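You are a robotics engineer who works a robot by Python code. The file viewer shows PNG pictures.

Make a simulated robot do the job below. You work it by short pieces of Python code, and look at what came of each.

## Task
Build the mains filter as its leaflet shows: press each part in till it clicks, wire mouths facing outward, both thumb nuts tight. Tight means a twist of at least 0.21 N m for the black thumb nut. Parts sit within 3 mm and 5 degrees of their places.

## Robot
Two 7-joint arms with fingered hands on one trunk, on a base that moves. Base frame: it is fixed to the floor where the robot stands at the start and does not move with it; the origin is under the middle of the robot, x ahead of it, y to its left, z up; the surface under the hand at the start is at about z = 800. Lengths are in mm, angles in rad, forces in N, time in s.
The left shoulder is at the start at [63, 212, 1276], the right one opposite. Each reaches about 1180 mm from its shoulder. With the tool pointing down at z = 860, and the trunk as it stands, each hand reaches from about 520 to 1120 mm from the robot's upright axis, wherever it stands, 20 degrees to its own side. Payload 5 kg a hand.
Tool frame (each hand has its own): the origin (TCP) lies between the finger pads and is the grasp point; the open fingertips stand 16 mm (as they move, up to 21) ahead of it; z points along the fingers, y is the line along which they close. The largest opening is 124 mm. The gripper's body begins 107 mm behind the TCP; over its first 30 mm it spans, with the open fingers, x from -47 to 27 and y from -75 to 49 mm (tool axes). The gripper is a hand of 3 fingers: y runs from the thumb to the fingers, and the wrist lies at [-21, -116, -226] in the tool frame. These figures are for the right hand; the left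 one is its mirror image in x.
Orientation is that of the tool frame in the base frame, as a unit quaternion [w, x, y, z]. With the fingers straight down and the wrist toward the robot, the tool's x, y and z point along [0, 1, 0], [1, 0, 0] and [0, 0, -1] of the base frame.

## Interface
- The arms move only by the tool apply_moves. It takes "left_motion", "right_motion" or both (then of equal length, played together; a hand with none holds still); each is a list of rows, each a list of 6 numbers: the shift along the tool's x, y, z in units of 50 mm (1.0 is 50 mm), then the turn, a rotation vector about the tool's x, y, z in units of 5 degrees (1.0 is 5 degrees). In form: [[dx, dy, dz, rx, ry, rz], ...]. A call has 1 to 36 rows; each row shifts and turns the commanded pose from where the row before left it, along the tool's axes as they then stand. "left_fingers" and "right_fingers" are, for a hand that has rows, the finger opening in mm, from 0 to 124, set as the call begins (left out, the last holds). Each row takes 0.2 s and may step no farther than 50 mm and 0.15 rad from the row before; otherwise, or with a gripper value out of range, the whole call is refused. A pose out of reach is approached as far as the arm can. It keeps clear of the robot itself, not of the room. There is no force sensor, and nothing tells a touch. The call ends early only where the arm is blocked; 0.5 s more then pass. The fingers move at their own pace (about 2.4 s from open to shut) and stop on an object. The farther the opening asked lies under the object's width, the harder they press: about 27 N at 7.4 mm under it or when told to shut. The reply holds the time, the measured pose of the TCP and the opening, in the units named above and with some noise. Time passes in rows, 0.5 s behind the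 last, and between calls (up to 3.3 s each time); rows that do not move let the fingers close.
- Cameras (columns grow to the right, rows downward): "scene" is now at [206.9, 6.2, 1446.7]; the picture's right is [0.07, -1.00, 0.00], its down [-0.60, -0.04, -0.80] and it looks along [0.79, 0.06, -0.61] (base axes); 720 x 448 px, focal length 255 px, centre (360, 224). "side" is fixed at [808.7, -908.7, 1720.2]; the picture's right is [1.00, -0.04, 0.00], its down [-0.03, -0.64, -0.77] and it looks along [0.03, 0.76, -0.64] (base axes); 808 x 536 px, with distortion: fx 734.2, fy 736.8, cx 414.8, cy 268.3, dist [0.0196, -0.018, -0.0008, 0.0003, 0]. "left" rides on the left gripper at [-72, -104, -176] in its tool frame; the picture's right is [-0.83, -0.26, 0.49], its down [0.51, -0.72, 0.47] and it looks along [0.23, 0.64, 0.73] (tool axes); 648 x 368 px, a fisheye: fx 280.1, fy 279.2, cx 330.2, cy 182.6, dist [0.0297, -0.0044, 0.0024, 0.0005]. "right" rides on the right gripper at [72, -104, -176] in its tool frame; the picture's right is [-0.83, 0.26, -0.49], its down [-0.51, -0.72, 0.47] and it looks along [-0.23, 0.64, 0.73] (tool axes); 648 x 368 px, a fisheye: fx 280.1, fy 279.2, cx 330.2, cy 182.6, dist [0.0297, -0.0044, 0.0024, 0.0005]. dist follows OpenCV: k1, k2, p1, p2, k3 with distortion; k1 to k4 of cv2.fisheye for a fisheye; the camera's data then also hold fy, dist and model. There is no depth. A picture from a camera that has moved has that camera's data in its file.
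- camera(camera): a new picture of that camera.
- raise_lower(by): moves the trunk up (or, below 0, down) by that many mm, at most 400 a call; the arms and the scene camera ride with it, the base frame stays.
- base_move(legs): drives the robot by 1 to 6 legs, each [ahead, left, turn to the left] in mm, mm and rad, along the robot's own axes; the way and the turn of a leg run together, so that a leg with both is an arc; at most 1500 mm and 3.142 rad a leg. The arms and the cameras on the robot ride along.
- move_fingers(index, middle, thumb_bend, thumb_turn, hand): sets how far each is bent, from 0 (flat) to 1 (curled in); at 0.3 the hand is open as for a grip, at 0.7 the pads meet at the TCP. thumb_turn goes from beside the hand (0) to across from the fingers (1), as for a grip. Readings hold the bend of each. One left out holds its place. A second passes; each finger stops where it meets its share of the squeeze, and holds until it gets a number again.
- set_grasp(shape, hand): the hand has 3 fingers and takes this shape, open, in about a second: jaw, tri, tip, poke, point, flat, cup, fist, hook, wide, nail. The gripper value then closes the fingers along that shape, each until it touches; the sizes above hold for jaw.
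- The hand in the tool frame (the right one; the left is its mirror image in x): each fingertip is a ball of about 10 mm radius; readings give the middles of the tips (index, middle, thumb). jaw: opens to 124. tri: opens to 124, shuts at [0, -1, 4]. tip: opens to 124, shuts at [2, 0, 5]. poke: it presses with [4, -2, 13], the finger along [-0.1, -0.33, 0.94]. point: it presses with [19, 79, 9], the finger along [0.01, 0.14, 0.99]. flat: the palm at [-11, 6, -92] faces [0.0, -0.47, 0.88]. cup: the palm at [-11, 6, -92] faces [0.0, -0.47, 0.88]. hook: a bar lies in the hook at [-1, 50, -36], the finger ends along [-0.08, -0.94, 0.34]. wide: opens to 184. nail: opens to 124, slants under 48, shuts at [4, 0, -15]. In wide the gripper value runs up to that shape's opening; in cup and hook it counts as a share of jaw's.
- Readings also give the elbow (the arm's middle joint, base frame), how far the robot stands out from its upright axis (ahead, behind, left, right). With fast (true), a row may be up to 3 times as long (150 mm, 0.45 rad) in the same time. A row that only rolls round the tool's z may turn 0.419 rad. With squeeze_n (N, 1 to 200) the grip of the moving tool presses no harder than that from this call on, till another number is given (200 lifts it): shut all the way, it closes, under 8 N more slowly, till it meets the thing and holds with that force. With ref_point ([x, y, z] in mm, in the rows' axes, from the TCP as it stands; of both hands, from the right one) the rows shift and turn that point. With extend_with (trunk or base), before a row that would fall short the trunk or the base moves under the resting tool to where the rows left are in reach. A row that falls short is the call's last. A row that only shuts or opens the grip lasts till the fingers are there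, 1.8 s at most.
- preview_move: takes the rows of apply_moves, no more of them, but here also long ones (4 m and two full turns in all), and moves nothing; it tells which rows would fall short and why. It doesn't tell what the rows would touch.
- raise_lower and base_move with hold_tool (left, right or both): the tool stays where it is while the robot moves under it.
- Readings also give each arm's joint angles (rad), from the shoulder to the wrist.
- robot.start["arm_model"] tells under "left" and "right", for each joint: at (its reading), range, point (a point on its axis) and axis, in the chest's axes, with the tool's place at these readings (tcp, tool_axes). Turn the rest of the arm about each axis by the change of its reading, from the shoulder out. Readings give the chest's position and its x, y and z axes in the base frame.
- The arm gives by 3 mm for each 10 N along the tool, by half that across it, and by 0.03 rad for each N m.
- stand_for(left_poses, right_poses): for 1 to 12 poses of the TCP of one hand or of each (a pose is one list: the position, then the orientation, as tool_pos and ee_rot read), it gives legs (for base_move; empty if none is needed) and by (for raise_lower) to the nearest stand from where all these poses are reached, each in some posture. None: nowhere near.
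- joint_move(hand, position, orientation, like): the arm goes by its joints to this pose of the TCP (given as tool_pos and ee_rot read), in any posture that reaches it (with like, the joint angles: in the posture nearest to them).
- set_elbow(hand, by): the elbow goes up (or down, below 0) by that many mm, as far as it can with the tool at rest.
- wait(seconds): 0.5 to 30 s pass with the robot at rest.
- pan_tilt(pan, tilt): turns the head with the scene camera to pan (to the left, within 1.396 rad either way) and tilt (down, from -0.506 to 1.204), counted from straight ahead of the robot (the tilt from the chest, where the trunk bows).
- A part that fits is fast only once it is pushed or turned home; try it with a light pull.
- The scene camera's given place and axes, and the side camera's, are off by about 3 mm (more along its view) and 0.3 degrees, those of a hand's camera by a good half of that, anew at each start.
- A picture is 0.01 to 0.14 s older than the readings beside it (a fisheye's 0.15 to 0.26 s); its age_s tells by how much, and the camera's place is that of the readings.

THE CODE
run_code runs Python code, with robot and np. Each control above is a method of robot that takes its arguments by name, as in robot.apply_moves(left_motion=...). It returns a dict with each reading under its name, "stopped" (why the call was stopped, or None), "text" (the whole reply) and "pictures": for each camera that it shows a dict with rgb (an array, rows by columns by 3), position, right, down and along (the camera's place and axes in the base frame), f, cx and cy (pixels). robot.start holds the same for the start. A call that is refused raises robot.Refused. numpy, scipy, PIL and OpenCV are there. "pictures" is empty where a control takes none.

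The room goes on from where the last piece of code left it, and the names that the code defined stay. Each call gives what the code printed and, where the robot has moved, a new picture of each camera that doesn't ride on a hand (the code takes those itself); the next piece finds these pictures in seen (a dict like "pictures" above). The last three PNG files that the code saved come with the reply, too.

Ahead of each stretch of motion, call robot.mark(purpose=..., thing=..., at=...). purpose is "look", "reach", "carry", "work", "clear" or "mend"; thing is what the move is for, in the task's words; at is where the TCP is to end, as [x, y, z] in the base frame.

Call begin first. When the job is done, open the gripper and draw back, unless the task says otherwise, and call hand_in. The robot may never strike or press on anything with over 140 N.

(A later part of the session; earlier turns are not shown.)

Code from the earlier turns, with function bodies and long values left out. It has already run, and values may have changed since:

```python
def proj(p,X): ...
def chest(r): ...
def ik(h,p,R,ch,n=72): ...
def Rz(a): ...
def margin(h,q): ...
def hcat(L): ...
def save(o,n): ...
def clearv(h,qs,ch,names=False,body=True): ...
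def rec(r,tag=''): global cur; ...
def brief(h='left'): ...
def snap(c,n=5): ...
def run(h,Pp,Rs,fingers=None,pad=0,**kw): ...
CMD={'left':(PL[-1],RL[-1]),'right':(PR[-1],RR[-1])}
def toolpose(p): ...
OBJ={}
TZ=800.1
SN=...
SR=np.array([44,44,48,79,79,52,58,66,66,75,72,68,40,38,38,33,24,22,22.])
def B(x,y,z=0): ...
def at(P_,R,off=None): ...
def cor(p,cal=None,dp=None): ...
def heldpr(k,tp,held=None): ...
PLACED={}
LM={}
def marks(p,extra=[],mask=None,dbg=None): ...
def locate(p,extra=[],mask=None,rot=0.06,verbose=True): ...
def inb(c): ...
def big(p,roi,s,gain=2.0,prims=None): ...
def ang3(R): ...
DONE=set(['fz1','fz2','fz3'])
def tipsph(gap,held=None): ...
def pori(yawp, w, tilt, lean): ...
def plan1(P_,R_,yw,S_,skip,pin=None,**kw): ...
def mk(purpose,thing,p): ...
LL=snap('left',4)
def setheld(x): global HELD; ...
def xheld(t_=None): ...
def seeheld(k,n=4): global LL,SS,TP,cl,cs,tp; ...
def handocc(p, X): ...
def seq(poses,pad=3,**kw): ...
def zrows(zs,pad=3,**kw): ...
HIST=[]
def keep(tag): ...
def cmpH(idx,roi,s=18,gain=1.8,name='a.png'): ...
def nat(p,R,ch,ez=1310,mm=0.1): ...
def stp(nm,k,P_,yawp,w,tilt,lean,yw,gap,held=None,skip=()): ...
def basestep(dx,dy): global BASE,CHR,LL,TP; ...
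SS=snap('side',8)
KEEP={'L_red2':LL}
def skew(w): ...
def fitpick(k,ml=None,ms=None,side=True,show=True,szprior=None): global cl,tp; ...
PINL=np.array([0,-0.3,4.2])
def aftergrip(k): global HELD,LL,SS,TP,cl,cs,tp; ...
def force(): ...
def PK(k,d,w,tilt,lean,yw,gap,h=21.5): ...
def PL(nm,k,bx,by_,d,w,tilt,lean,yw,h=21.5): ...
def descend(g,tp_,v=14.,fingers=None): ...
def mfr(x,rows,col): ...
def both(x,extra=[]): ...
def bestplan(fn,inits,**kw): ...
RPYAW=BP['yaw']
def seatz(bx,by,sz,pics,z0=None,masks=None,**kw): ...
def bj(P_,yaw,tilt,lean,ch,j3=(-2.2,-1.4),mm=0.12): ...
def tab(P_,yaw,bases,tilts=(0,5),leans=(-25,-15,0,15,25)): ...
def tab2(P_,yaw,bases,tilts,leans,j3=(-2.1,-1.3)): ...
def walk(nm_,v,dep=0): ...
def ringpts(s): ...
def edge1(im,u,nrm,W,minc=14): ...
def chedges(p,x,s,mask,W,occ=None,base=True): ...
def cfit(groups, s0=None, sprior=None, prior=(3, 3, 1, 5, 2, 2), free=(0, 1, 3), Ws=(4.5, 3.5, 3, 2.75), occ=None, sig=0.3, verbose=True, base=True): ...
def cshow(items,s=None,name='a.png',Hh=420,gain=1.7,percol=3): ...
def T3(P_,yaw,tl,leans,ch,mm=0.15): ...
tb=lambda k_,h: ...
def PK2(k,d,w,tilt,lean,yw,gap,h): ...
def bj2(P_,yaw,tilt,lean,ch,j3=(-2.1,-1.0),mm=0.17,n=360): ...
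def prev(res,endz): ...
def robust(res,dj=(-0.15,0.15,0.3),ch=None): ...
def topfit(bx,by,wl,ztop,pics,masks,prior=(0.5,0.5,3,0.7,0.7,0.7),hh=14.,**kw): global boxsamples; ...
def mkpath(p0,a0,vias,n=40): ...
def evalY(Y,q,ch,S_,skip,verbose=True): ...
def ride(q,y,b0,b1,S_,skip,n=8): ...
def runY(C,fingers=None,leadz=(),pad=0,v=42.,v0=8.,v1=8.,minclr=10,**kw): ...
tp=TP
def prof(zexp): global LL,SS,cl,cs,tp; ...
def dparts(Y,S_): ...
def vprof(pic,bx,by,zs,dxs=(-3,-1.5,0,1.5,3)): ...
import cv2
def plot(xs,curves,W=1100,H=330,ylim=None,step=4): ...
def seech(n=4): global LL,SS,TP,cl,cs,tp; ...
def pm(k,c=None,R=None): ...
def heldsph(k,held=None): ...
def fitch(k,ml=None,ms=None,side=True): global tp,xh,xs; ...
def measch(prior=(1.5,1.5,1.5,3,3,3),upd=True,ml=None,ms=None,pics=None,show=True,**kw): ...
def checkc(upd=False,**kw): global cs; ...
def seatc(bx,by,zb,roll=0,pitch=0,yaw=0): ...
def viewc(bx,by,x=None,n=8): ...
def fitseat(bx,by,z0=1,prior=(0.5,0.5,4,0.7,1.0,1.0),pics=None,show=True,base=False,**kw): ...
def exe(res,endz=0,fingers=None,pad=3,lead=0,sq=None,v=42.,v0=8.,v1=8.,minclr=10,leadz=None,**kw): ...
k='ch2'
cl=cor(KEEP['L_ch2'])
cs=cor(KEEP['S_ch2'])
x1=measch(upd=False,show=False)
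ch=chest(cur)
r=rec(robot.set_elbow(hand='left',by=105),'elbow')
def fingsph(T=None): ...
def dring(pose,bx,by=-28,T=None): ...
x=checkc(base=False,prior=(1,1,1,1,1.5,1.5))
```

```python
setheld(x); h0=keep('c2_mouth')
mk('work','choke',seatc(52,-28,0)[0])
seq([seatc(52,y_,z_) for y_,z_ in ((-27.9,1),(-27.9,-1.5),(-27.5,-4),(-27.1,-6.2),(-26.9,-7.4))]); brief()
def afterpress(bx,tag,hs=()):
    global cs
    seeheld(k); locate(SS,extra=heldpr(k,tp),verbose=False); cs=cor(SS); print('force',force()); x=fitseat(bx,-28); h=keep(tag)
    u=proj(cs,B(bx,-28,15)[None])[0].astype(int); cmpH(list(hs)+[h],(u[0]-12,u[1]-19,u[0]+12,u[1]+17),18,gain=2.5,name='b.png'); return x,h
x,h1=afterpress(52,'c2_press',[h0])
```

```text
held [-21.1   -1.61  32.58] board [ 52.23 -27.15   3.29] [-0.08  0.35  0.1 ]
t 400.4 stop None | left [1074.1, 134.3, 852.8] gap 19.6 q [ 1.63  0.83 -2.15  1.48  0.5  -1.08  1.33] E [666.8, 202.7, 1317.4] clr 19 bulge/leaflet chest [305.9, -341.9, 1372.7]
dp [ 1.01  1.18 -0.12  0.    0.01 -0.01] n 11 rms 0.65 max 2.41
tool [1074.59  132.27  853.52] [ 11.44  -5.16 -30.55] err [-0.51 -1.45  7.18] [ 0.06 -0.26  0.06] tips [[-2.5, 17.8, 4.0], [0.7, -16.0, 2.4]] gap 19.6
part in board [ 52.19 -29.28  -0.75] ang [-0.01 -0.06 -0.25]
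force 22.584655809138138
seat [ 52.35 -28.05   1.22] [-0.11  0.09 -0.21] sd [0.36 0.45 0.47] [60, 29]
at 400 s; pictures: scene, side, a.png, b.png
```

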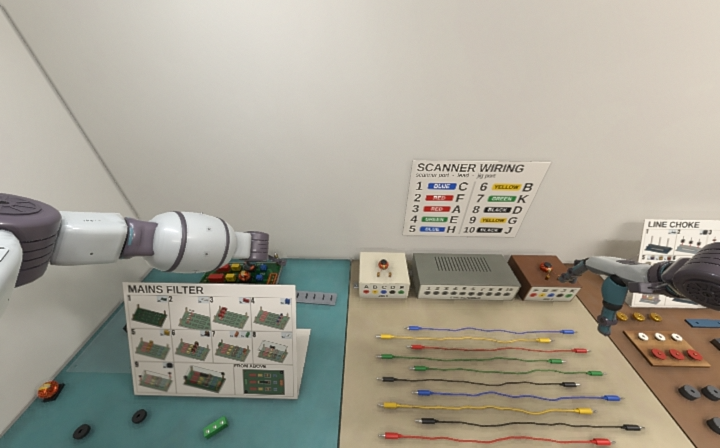

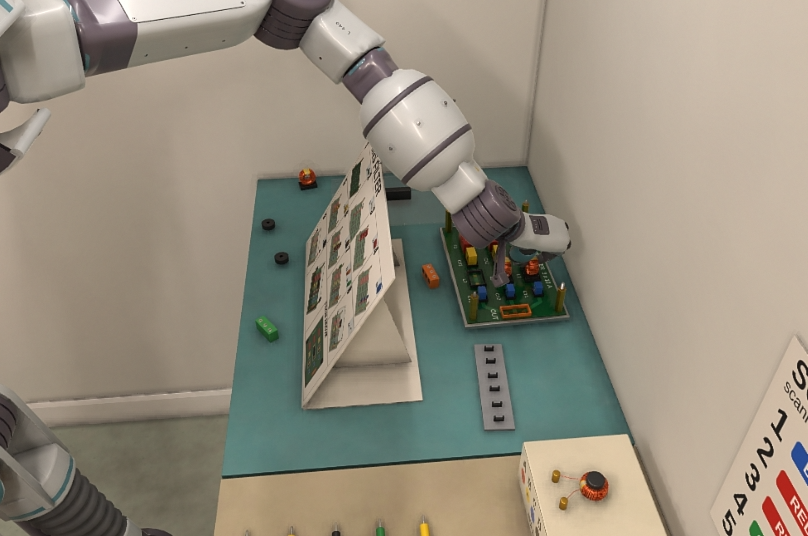

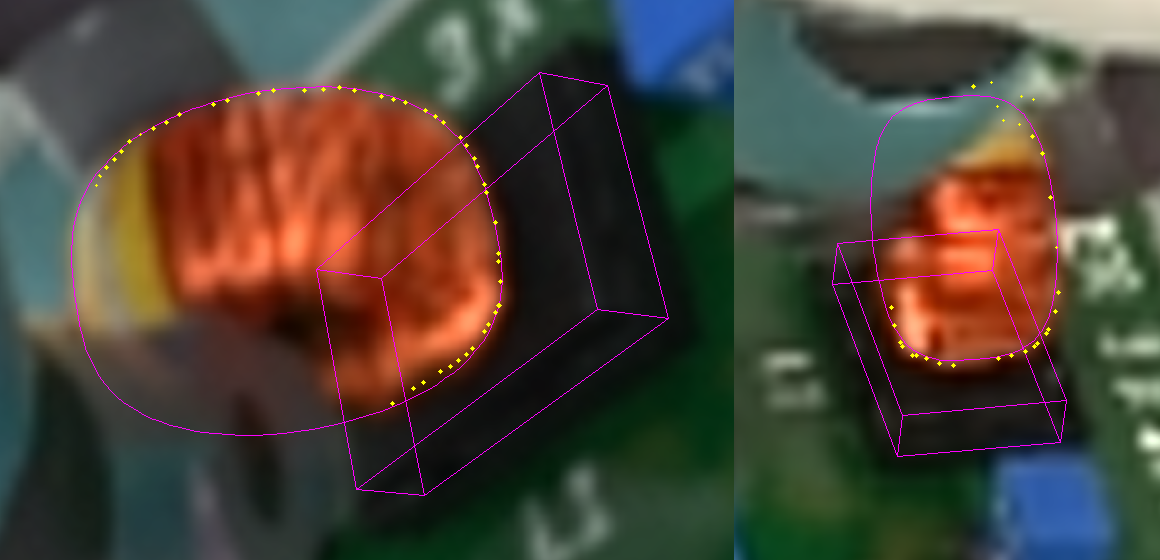

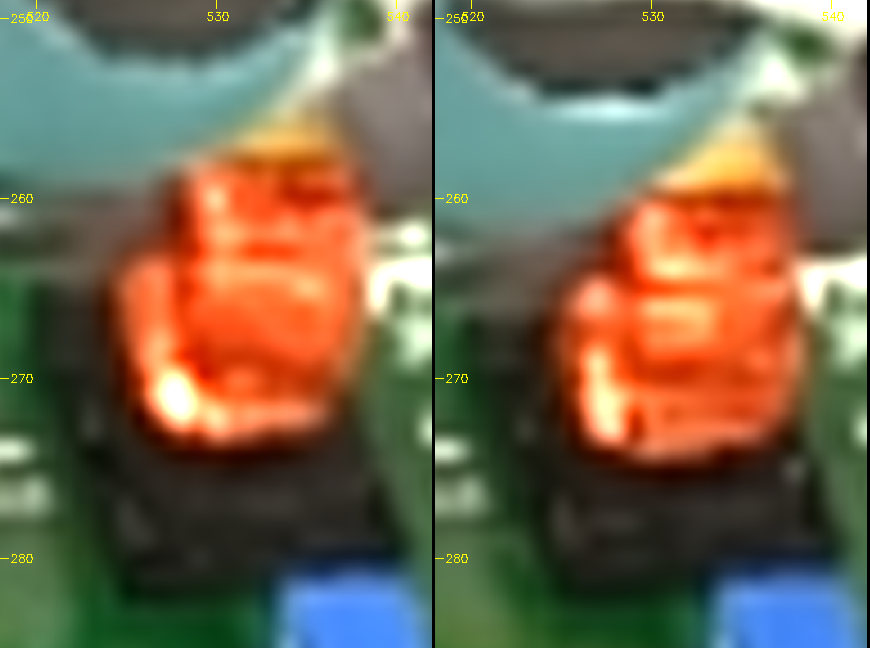

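```python
_=fitseat(52,-28,pics=[cor(HIST[h1][1])],prior=(0.3,0.2,4,0.5,0.5,0.5),show=False)
_=fitseat(52,-28,pics=[cl],prior=(0.3,0.2,4,0.5,0.5,0.5),show=False)
_ho=handocc
handocc=lambda p,X:False
_=fitseat(0,-28,pics=[cor(KEEP['S_ch2'])],prior=(0.3,0.2,4,0.5,0.5,0.5),show=False)
handocc=_ho
M=marks(LL,heldpr(k,tp),None); 
for n in M: print(n,(proj(cl,B(*LM[n][:2],0)[None])[0]-M[n][0]).round(2),end='; ')
viewc(52,-28,np.r_[B(52,-28,0),RPYAW,0,0])
```

```text
seat [ 52.08 -28.02   0.31] [0.03 0.04 0.05] sd [0.27 0.2  0.65] [29]
seat [ 52.17 -28.04   1.28] [-0.06  0.07  0.03] sd [0.22 0.19 0.28] [60]
seat [  0.03 -28.01   0.05] [0.04 0.02 0.01] sd [0.26 0.2  0.59] [40]
tF1 [0.15 0.82]; tL1 [ 0.02 -0.07]; tCY1 [-0.35  0.26]; tF2 [-0.42 -0.57]; tCX2 [ 0.01 -0.03]; tL2 [0.12 0.27]; tCY2 [ 0.5  -0.61]; tOUT [-2.41  1.1 ]; pOUT0 [-0.11 -0.12]; pOUT1 [ 0.12 -0.18]; pOUT2 [ 0.26 -0.06];
at 400 s; pictures: b.png
```

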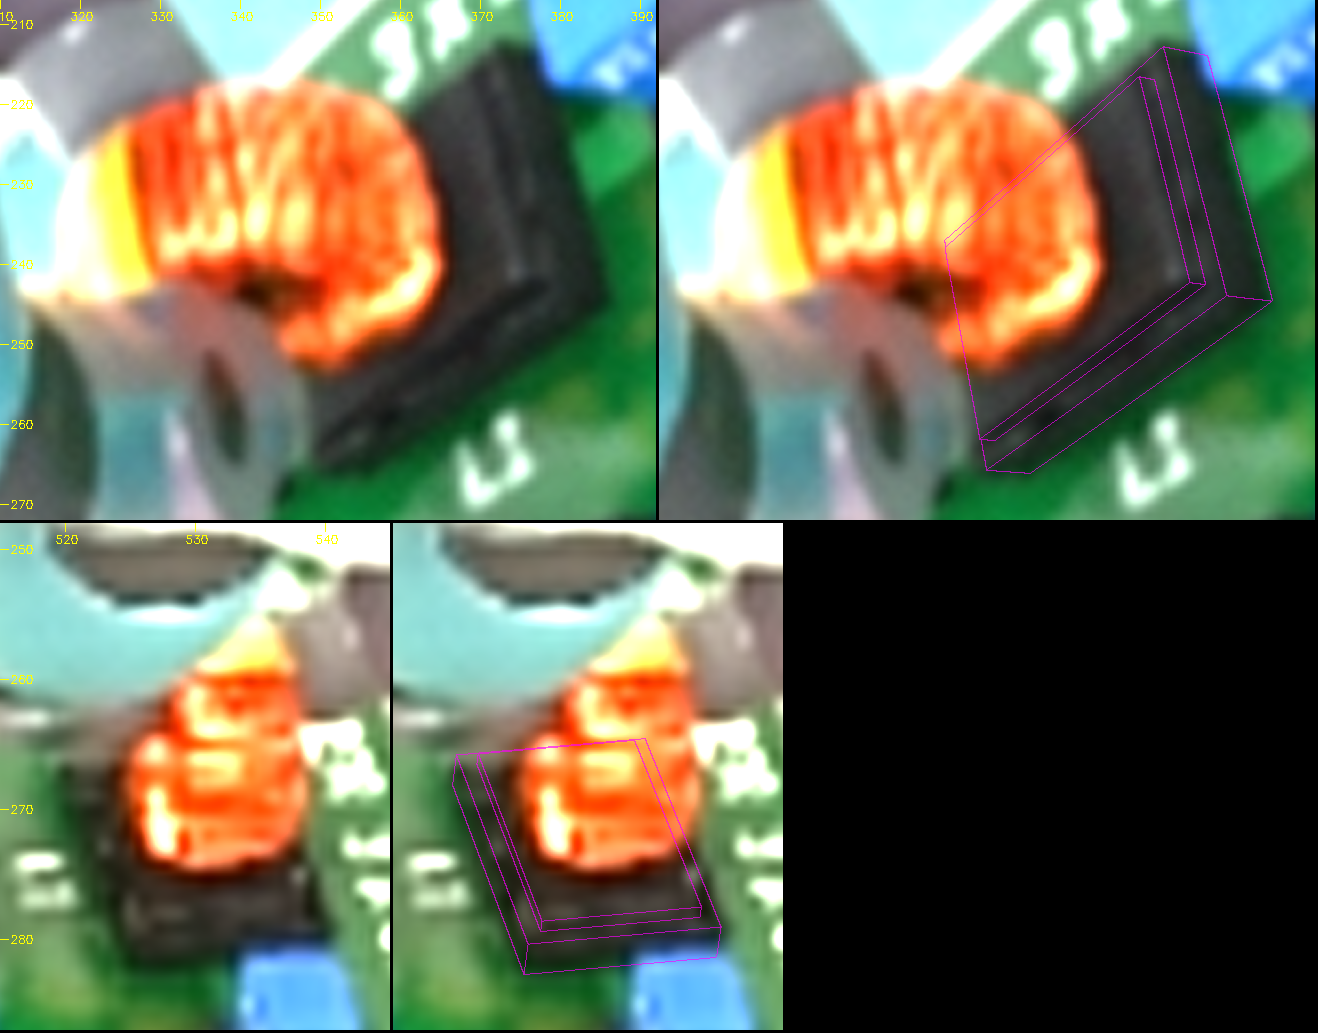

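```python
p0,R0=CMD['left']; run('left',[p0+np.array(d_) for d_ in ([0,0.3,-1.5],[0,0.3,-1.7],[0,0.2,-1.0],[0,-0.5,3],[0,-1,6.5],[0,-1.4,8.7],[0,-1.5,9.5])],[R0]*7,pad=3); brief()
x,h2=afterpress(52,'c2_pull',[h0,h1])
```

```text
t 402.5 stop None | left [1074.8, 133.7, 854.4] gap 19.1 q [ 1.64  0.83 -2.14  1.49  0.5  -1.08  1.32] E [666.3, 205.1, 1316.6] clr 20 bulge/leaflet chest [306.3, -341.2, 1372.6]
dp [ 0.31 -0.32 -0.3  -0.08  0.    0.03] n 11 rms 0.66 max 2.40
tool [1075.04  133.64  855.77] [ 11.3   -4.78 -30.5 ] err [-0.06  1.42 -0.08] [-0.08  0.12  0.11] tips [[-2.5, 17.0, 3.8], [-1.9, -17.3, 2.9]] gap 19.1
part in board [ 52.51 -28.02   1.48] ang [-0.16 -0.15  0.12]
force -1.6084535543019078
seat [ 52.23 -28.1    1.18] [-0.01  0.18 -0.16] sd [0.35 0.43 0.42] [67, 29]
at 403 s; pictures: scene, side, a.png, b.png
```

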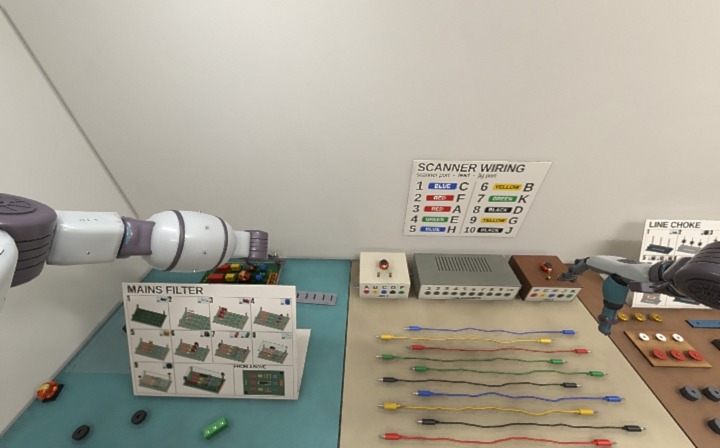

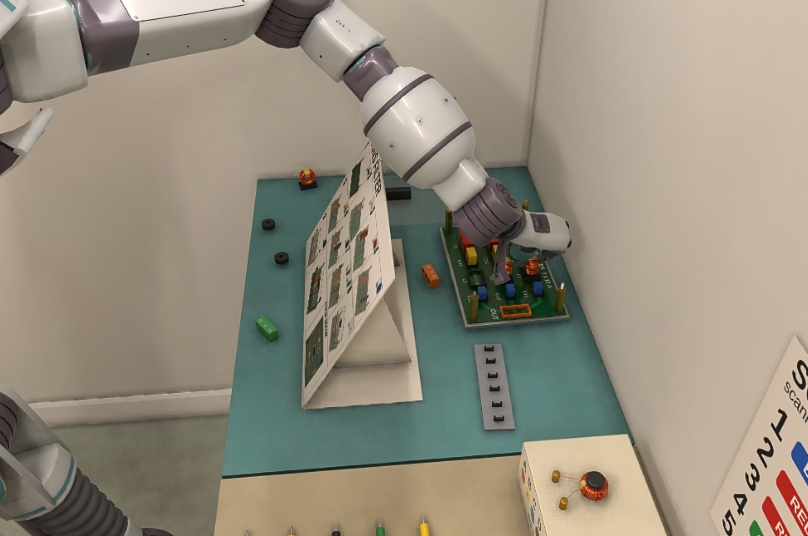

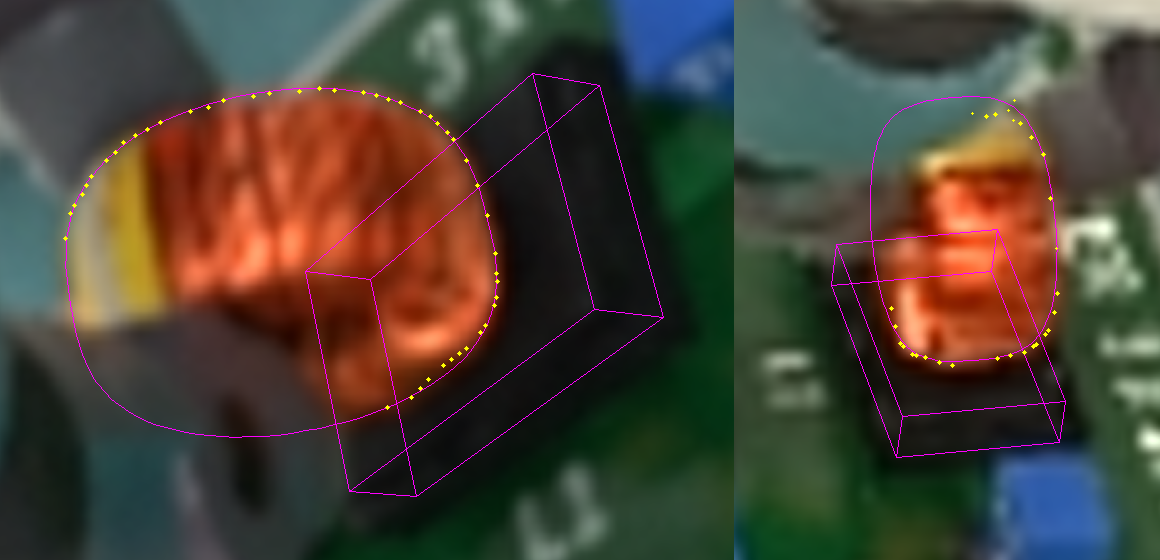

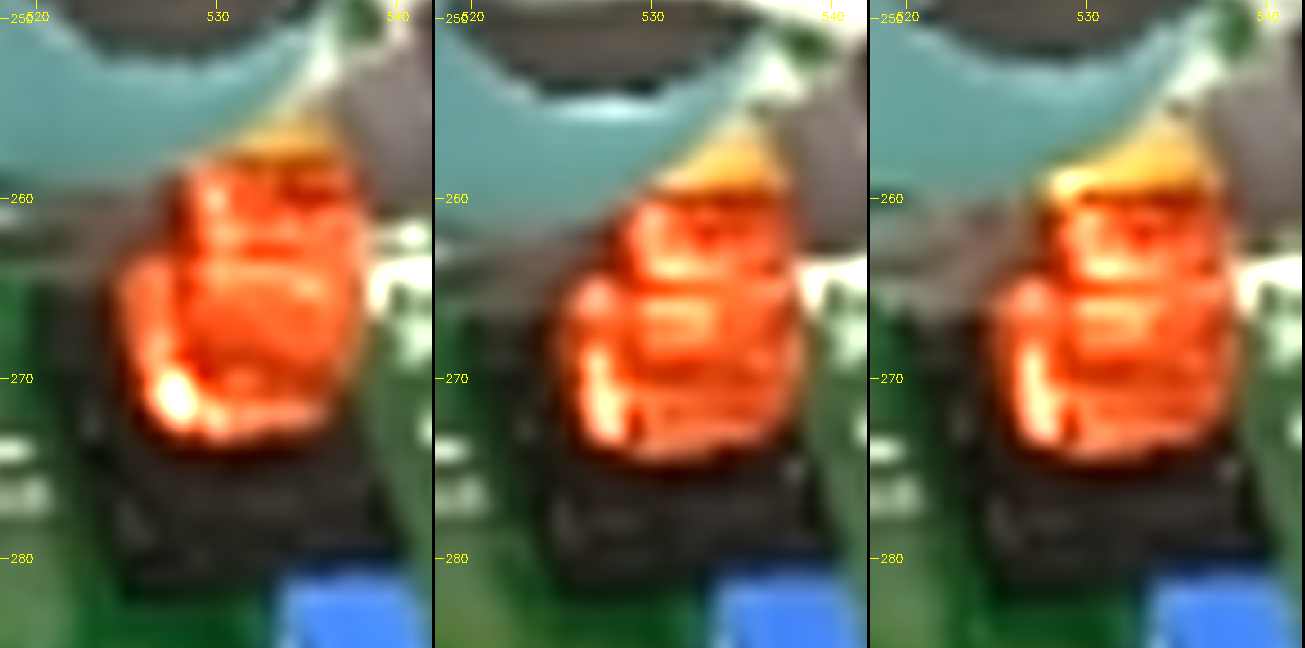

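```python
zrows([1.1],pad=2); brief()
x,h3=afterpress(52,'c2_pull2',[h1,h2])
```

```text
t 403.2 stop None | left [1074.7, 133.8, 854.7] gap 18.8 q [ 1.64  0.83 -2.14  1.49  0.5  -1.08  1.32] E [662.9, 207.1, 1316.7] clr 20 bulge/leaflet chest [306.5, -341.0, 1372.6]
dp [ 0.13 -0.47 -0.5  -0.06  0.    0.01] n 11 rms 0.67 max 2.40
tool [1074.88  133.58  855.96] [ 11.27  -4.74 -30.52] err [-0.22  1.36 -0.98] [-0.11  0.15  0.08] tips [[-2.5, 17.0, 3.8], [-1.9, -17.3, 2.9]] gap 18.8
part in board [ 52.32 -28.05   1.68] ang [-0.19 -0.13  0.16]
force -4.6159769745839485
seat [ 52.26 -28.07   1.18] [ 0.07  0.13 -0.22] sd [0.35 0.43 0.42] [69, 28]
at 403 s; pictures: scene, side, a.png, b.png
```

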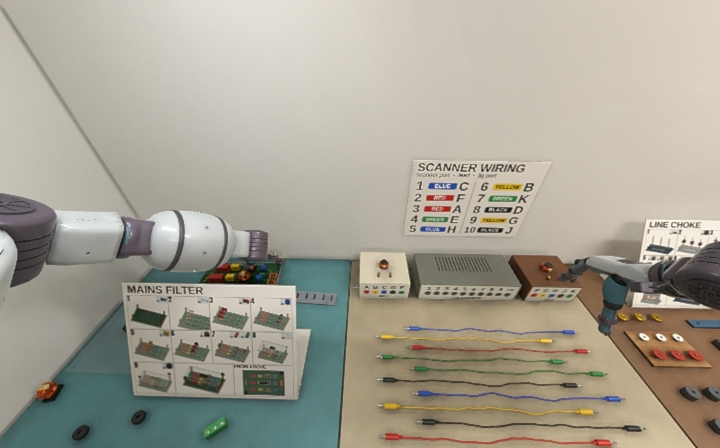

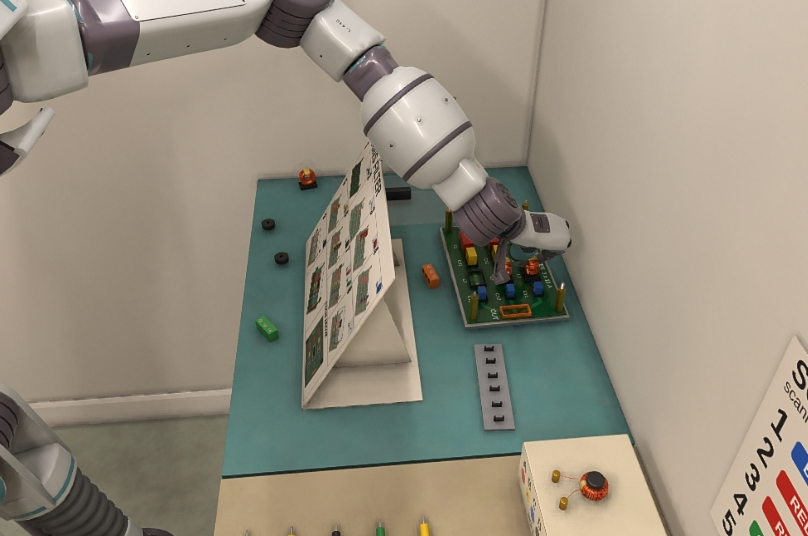

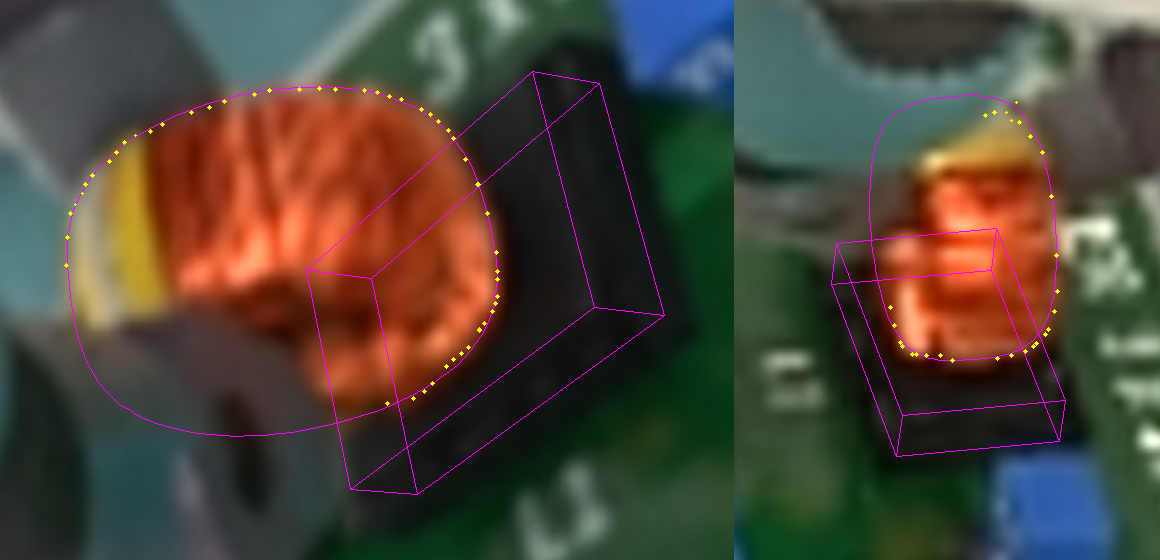

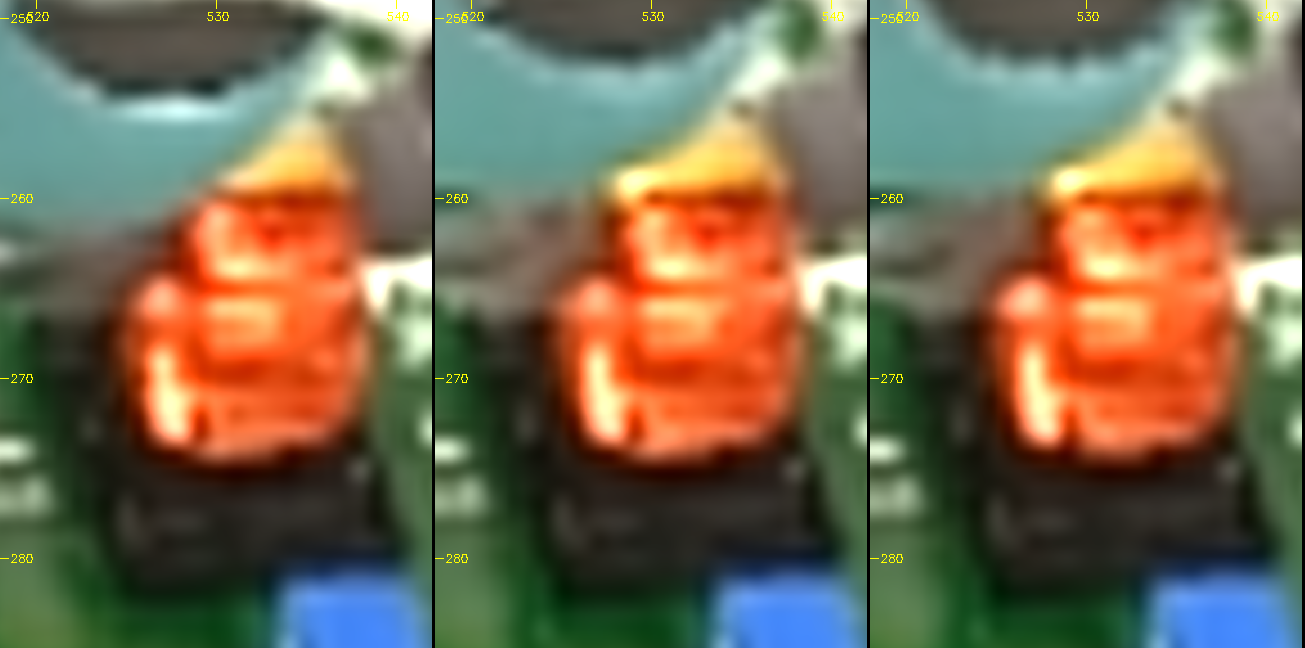

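```python
DONE.add('ch2'); PLACED['L1']=pm('ch2',B(52,-28,0),Rz(RPYAW))
ch=chest(cur); o=OBJ['ch3']; Pg=np.r_[o['c'][:2],TZ+30]
leans=(-45,-40,-35,-30,-25,-20,-15,-10,0,10,20,25,30,35)
print(leans)
for yaw in(16,30,45,-164):
    for tl in(-10,-2,6,14):
        print('pick',yaw,tl,T3(Pg,yaw,tl,leans,ch))
for yaw in(96,-84):
    for tl in(-10,-2,6,14):
        print('L3',yaw,tl,T3(B(-52,-28,30),yaw,tl,leans,ch))
```

```text
(-45, -40, -35, -30, -25, -20, -15, -10, 0, 10, 20, 25, 30, 35)
pick 16 -10  29  26  23  20  17  14  11   7   - -58 -92 -109 -125 -141
pick 16 -2  28  25  22  19  16  12   9   6   - -57 -91 -108 -125 -141
pick 16 6  27  24  21  18  15  11   8   3 -37 -60   - -111   -   -
pick 16 14  26  23  20  17  14  10   7  -3 -42 -72 -104   -   -   -
pick 30 -10   -  18  15  12   9   7   4   1  -6 -22 -56 -71 -86 -101
pick 30 -2  18  15  12  10   7   4   1  -2  -8 -35 -59 -76 -92 -107
pick 30 6  16  13  10   7   5   1  -2  -5 -16 -48 -69 -83 -98 -112
pick 30 14  14  11   9   6   3  -1  -4  -7 -30 -54 -82   -   - -121
pick 45 -10  -9   -   6   4   2  -1  -3  -6 -11 -16 -24 -32 -40 -51
pick 45 -2  -7   5   2   0  -2  -5  -7 -10 -15 -20 -35 -42 -54 -65
pick 45 6  -3   -  -1  -3  -6  -8 -11 -13 -19 -31 -47 -57 -64 -77
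pick 45 14   1   -  -3  -6  -9 -11 -14 -17 -27 -43 -59 -65 -77 -88
pick -164 -10   -   -   -   -   - -143 -131   -   -   -   -  -8   8  24
pick -164 -2   -   - -171 -161 -151 -139 -126   -   -   - -19  -3  14  25
pick -164 6   - -176 -168 -158 -146 -134 -121   -   -   - -13   3  20  15
pick -164 14 -182 -173 -164 -153 -142 -129 -116   -   -   -  -7  10  26  16
L3 96 -10   -   -   -  -0  11  23  36  44  19  -3 -35 -48 -40 -42
L3 96 -2   -   -  -9   1  12  24  37  49  30  11 -17 -30 -46 -46
L3 96 6 -25 -17  -9   1  13  25  38  52  39  17   3 -21 -43 -36
L3 96 14 -24 -17  -8   2  14  26  39  53  40  26   6 -13 -32 -28
L3 -84 -10   - -35 -43 -39 -19 -13  -9  -6  11  19  33   -   -   -
L3 -84 -2 -21 -29 -32 -15   0   7   9  18  30  44  36  18   -   -
L3 -84 6 -20 -20 -14  -1  13  19  22  27  43  57  38  20   -   -
L3 -84 14 -32 -18  -4   9  23  28  31  36  53  63  40  21   3   -
at 403 s; pictures: none, as the robot has not moved
```

```python
print(list(KEEP)); print([ (i,h[0]) for i,h in enumerate(HIST)])
print(SN); print(SR)
p=cor(KEEP['L_ch2']); T=np.array(KEEP['L_ch2']['st']['left_fingertips']); tpp=toolpose(KEEP['L_ch2']); print(T)
def circ(im,roi,s,pic,X,r,col=(255,0,255)):
    u=proj(pic,X[None])[0]; d=np.linalg.norm(X-pic['position']); e=pic['right']-((X-pic['position'])/d)*((X-pic['position'])@pic['right']/d); e/=np.linalg.norm(e); rr=np.linalg.norm(proj(pic,(X+e*r)[None])[0]-u)
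    cv2.circle(im,(int((u[0]-roi[0]+0.5)*s),int((u[1]-roi[1]+0.5)*s)),int(rr*s),col,1)
roi=(270,150,370,300); im=np.ascontiguousarray(np.array(big(p,roi,6,2.5)))
for c,r in [(T[0],10),(T[2],10),(T[0]+[0,0,14.5],1),(T[0]+[0,-5,14.5],1),(T[0]+[0,5,14.5],1)]: circ(im,roi,6,p,tpp[0]+tpp[1]@c,r)
p2=cor(KEEP['S_ch2']); roi2=(465,135,525,195); im2=np.ascontiguousarray(np.array(big(p2,roi2,14,2.0)))
for c,r in [(T[0],10),(T[2],10),(T[0]+[0,0,14.5],1)]: circ(im2,roi2,14,p2,tpp[0]+tpp[1]@c,r)
save(hcat([im,im2]),'a.png')
```

```text
['L_red2', 'L_cy3', 'L_blue3', 'S_blue3', 'sc_blue3', 'L_ch2', 'S_ch2']
[(0, 'red3 rest'), (1, 'red3 10N'), (2, 'red3 25N'), (3, 'red3 pull'), (4, 'red3 pull2'), (5, 'red2 press'), (6, 'red2 pull'), (7, 'red2 pull2'), (8, 'red1 press'), (9, 'red1 pull'), (10, 'red1 press2'), (11, 'red1 pull2'), (12, 'red1 pull3'), (13, 'blue1 mouth'), (14, 'blue1 b'), (15, 'blue1 c'), (16, 'blue1 d'), (17, 'blue1 pull'), (18, 'blue1 pull2'), (19, 'blue2 pressed'), (20, 'blue2 pulled'), (21, 'blue2 pulled2'), (22, 'blue3 pressed'), (23, 'blue3 pulled'), (24, 'blue3 pulled2'), (25, 'yel3 pressed'), (26, 'yel3 pulled'), (27, 'yel3 pulled2'), (28, 'yel1 pressed'), (29, 'yel1 pulled'), (30, 'yel1 pulled2'), (31, 'yel1 relaxed'), (32, 'yel1 pressed B'), (33, 'yel1 pulled B'), (34, 'yel1 pulled2 B'), (35, 'yel1 waited B'), (36, 'yel1 pulled3 B'), (37, 'yel2 pressed'), (38, 'yel2 pulled'), (39, 'yel2 pulled2'), (40, 'yel2 pressed B'), (41, 'y2_before'), (42, 'y2_press'), (43, 'y2_pull'), (44, 'c1_mouth'), (45, 'c1_press'), (46, 'c1_press2'), (47, 'c1_pull'), (48, 'c2_mouth'), (49, 'c2_press'), (50, 'c2_pull'), (51, 'c2_pull2')]
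['wrist', 'wrist', 'neck', 'bulge', 'bulge', 'fore', 'fore', 'elbow', 'elbow', 'upper', 'upper', 'upper', 'flange', 'palm', 'palm', 'knuckle', 'cam', 'thumb', 'pip']
[44. 44. 48. 79. 79. 52. 58. 66. 66. 75. 72. 68. 40. 38. 38. 33. 24. 22. 22.]
[[  0.   26.7   5.5]
 [ 13.   -4.  -57.8]
 [ -0.1 -27.5   4. ]]
at 403 s; pictures: a.png
```

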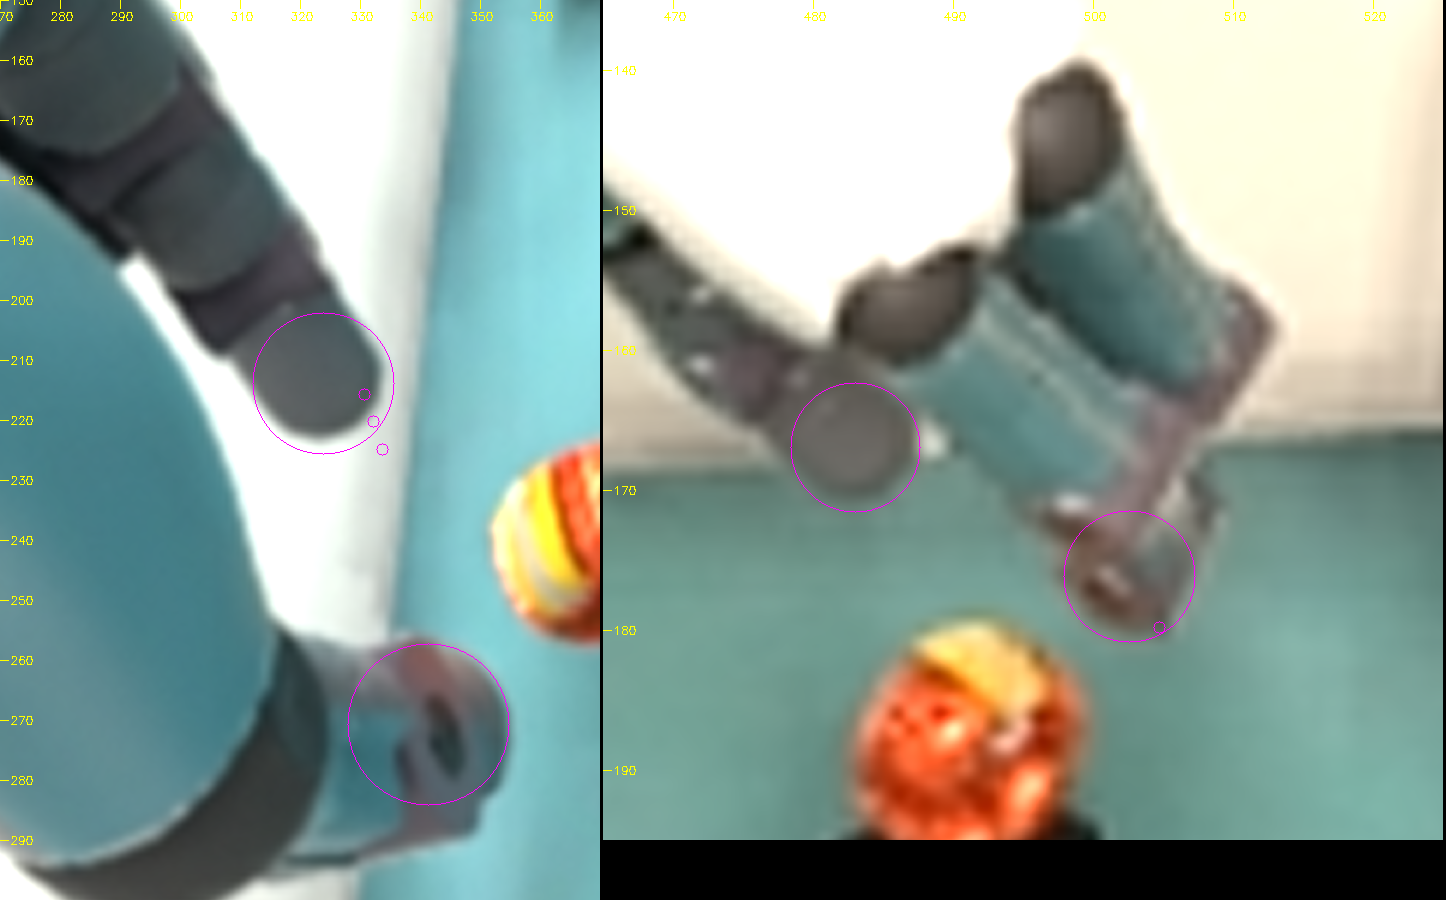

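```python
k='ch3'; o=OBJ[k]; ZL=34.3
Rg=pori(o['yaw']+90,35,-2,-22); Pg=np.r_[o['c'][:2],TZ+ZL]; g=at(Pg,Rg,PINL); print(g[0],ang3(Rg))
print(bj(Pg,15.5,-2,-22,chest(cur),j3=(-2.4,-0.5)))
inits=[np.r_[100,100,0,0,220,0,0,0,0,0,220,0,0,0],np.r_[60,60,60,120,120,0,0,0,60,60,120,0,0,0],np.r_[60,60,40,160,60,-10,0,0,80,80,60,-10,0,0]]
res=bestplan(lambda **kw:plan1(Pg,Rg,16,tipsph(44),('L1','ch3'),pin=PINL,up=(25,35),gens=60,ldes=22,**kw),inits)
robust(res)
```

```text
[633.87 467.76 840.11] [ 15.66  -2.36 -21.97]
(np.float64(14.112044174726016), 'pip/Lwall', array([ 0.05,  1.83, -1.03,  1.8 , -0.27, -0.53,  2.01]))
cost 876 len 659 zmax 972 | clr min 13 end 13 low 11 | margin 0.24 J6max -0.52 | qend [ 1.77  1.9  -2.32  1.8   0.22 -0.52  1.06]
cost 876 len 659 zmax 971 | clr min 13 end 13 low 11 | margin 0.24 J6max -0.52 | qend [ 1.77  1.9  -2.32  1.8   0.22 -0.52  1.06]
cost 876 len 658 zmax 972 | clr min 13 end 13 low 11 | margin 0.24 J6max -0.52 | qend [ 1.77  1.9  -2.32  1.8   0.22 -0.52  1.06]
[[1075.  132.  857.   11.   -5.  -31.]
 [1054.  157.  900.   12.   -5.  -28.]
 [ 986.  236.  936.   16.   -6.  -19.]
 [ 914.  314.  965.   19.   -8.  -11.]
 [ 871.  348.  970.   20.  -10.   -9.]
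 [ 838.  358.  956.   18.  -11.  -11.]
 [ 785.  378.  932.   17.  -10.  -15.]
 [ 706.  422.  905.   16.   -6.  -19.]
 [ 644.  461.  883.   16.   -3.  -22.]]
c [22. 23. 25. 32. 42. 48. 49. 39. 33. 31. 34. 33. 28. 27. 26. 27. 27. 27. 28. 28. 29. 28. 31. 35. 43. 55. 65. 64. 61. 49. 37. 28. 20. 15. 13. 13.]
low [ -7.   7.  11.  16.  24.  37.  58.  69.  53.  46.  52.  64.  79.  90.  98. 104. 109. 111. 107. 103.  98.  93.  89.  85.  79.  72.  67.  69.  77.  75.  69.
  64.  60.  56.  52.  17.]
-0.15 [23. 23. 25. 32. 42. 56. 49. 39. 33. 31. 34. 33. 28. 27. 26. 27. 27. 27. 28. 28. 29. 28. 31. 35. 43. 55. 68. 69. 63. 51. 40. 30. 22. 17. 15. 15.]
0.15 [12. 23. 25. 32. 34. 38. 47. 39. 33. 32. 34. 33. 28. 27. 26. 27. 27. 27. 28. 28. 29. 28. 31. 35. 43. 55. 63. 62. 61. 51. 40. 30. 22. 17. 15. 15.]
0.3 [ 2. 17. 20. 23. 24. 31. 38. 40. 33. 32. 34. 33. 28. 27. 26. 27. 27. 27. 28. 28. 29. 28. 31. 35. 43. 55. 62. 61. 59. 51. 40. 30. 22. 17. 15. 15.]
at 403 s; pictures: none, as the robot has not moved
```

```python
res=bestplan(lambda **kw:plan1(Pg,Rg,16,tipsph(24),('L1','ch3'),pin=PINL,up=(28,35),gens=25,ldes=22,sig=0.4,**kw),[res['x']])
prev(res,32)
mk('clear','choke',CMD['left'][0]+[0,0,30])
mk('reach','choke',g[0])
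exe(res,endz=32,fingers=24,leadz=([0.5,0,-0.7],[1,0,0])); YAW=16
seech(); x0=np.r_[o['c'][:2],TZ,o['yaw'],0,0]
cshow([(x0,cl,None),(x0,cs,None)],Hh=500,name='a.png')
save(big(cl,(0,0,648,368),2,1.5),'b.png')
```

```text
cost 879 len 662 zmax 973 | clr min 13 end 13 low 17 | margin 0.24 J6max -0.52 | qend [ 1.77  1.9  -2.33  1.8   0.22 -0.52  1.05]
[[1075.  132.  857.   11.   -5.  -31.]
 [1054.  157.  903.   12.   -5.  -28.]
 [ 986.  236.  938.   16.   -6.  -19.]
 [ 914.  314.  967.   19.   -8.  -11.]
 [ 871.  348.  972.   20.  -10.   -9.]
 [ 838.  358.  957.   18.  -11.  -11.]
 [ 785.  378.  932.   17.  -10.  -15.]
 [ 706.  422.  906.   16.   -6.  -19.]
 [ 644.  461.  883.   16.   -3.  -22.]]
c [22. 23. 25. 32. 42. 50. 50. 41. 35. 34. 36. 35. 30. 28. 27. 27. 27. 27. 28. 28. 29. 28. 31. 35. 44. 55. 65. 64. 61. 49. 37. 28. 20. 15. 13. 13.]
low [ -0.  15.  17.  21.  28.  40.  60.  73.  58.  50.  54.  65.  79.  89.  98. 104. 109. 112. 110. 105. 100.  95.  89.  84.  79.  72.  69.  73.  82.  76.  70.
  65.  60.  55.  52.  17.]
18 every row is in reach
left fingertips at the last pose, as now bent (base frame): [[649.0, 473.0, 868.0], [630.0, 454.0, 942.0], [616.0, 465.0, 868.0]]
rows 18 minclr 15 pip/Lwall margin 0.36 dq 0.12 pred [ 1.71  1.93 -2.2   1.85  0.32 -0.54  0.95]
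t 408.6 stop None | left [631.4, 469.6, 872.0] gap 23.6 q [ 1.67  1.93 -2.19  1.85  0.3  -0.53  0.98] E [186.6, 326.3, 1358.7] clr 14 pip/Lwall chest [305.9, -341.5, 1372.4]
tool [632.36 467.64 873.5 ] [ 15.67  -2.27 -22.09] err [-1.51 -0.11  1.4 ] tips [[-1.6, 21.4, 5.1], [-0.3, -23.0, 4.2]] gap 23.6
at 409 s; pictures: scene, side, a.png, b.png
```

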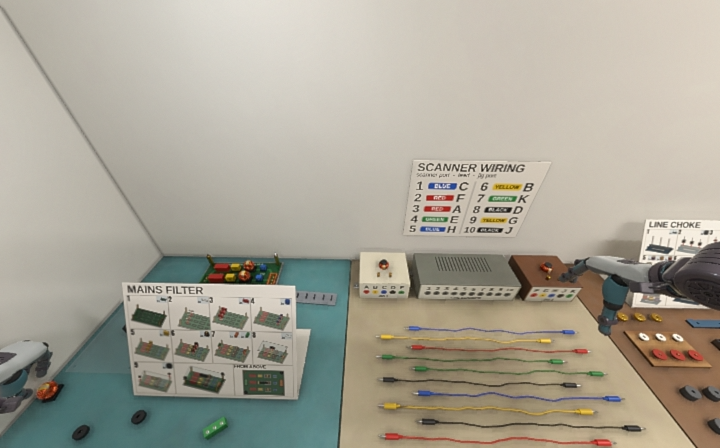

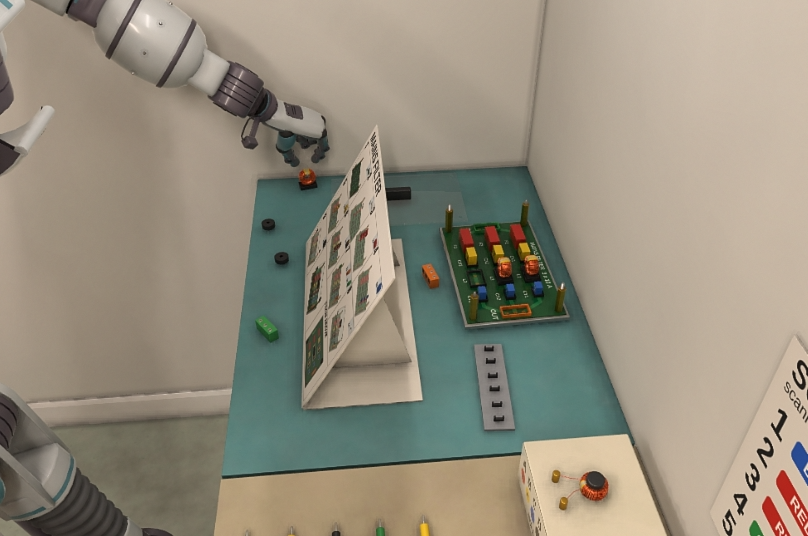

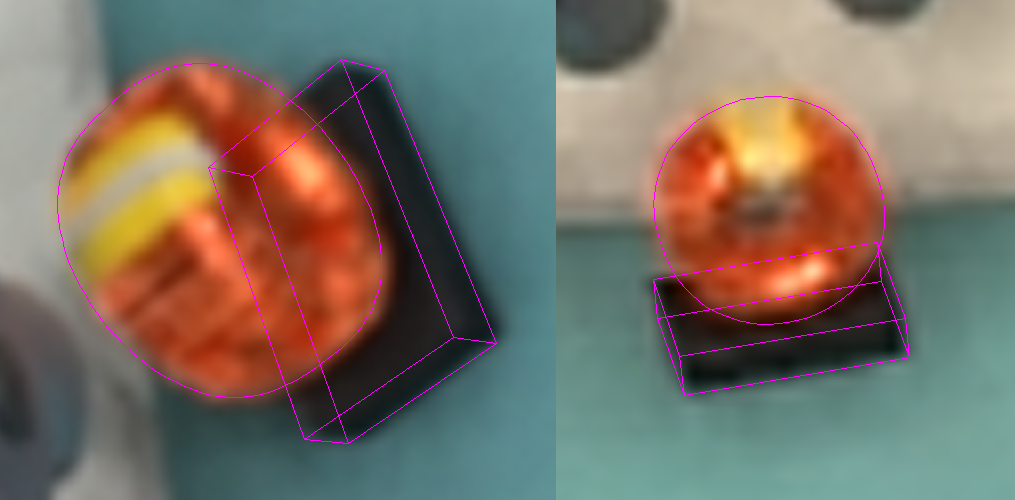

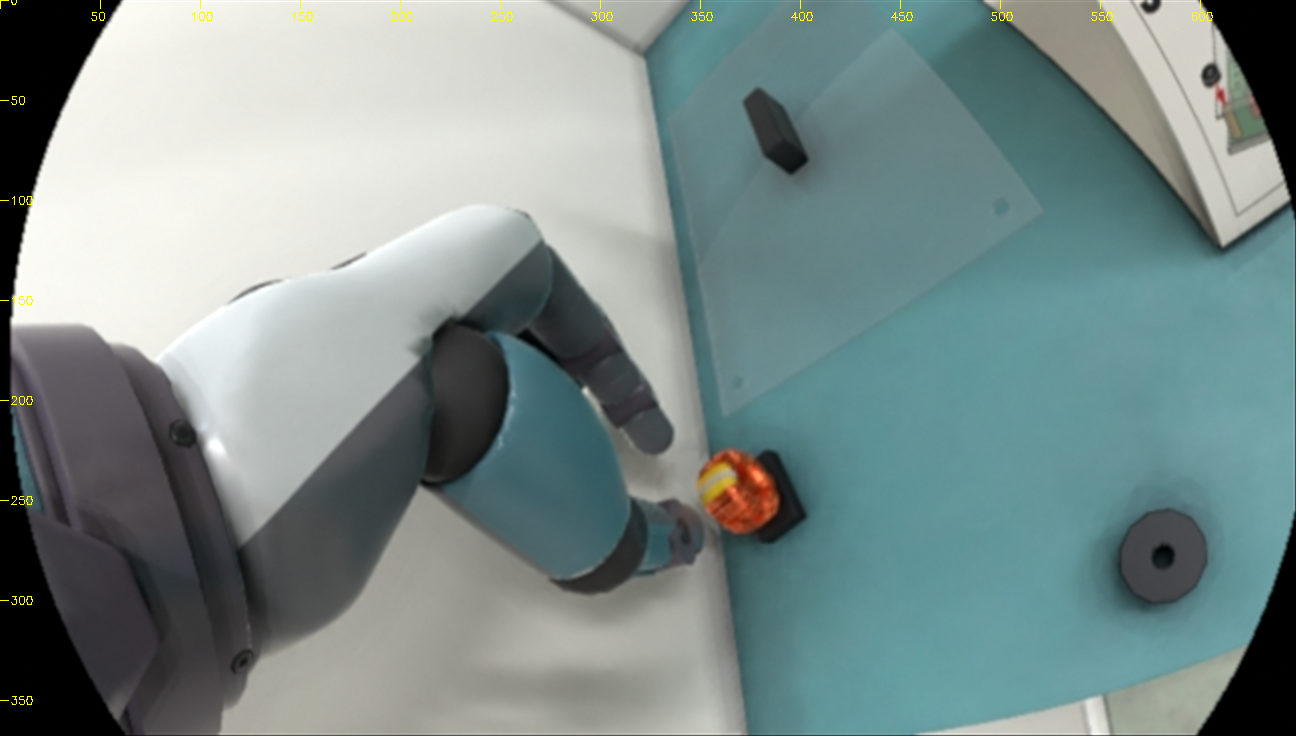

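```python
KEEP['L_ch3']=snap('left',20); KEEP['S_ch3']=snap('side',20); cl=cor(KEEP['L_ch3']); cs=cor(KEEP['S_ch3'])
for bx in(0,52): _=fitseat(bx,-28,pics=[cs],prior=(0.3,0.2,4,0.5,0.5,0.5),show=False)
save(big(cs,(455,220,555,305),11,2.0),'b.png')
fitch(k)
```

```text
seat [  0.04 -28.01   0.06] [0.04 0.02 0.01] sd [0.26 0.2  0.58] [40]
seat [ 52.12 -28.02   0.89] [0.05 0.05 0.07] sd [0.26 0.2  0.64] [40]
cfit [633.33 469.16 801.9  -74.39   0.     0.  ] d [ 0.02 -0.07  0.    0.85  0.    0.  ] sd [0.38 0.55 3.22] [(38, 12)]
cfit [633.   467.99 802.49 -72.15   0.     0.  ] d [-0.33 -1.17  0.59  2.24  0.    0.  ] sd [0.23 0.46 0.61 0.52] [(82, 49)]
tool corr [ 0.33  1.17 -0.59] yaw -72.20979024226867
at 409 s; pictures: b.png, a.png
```

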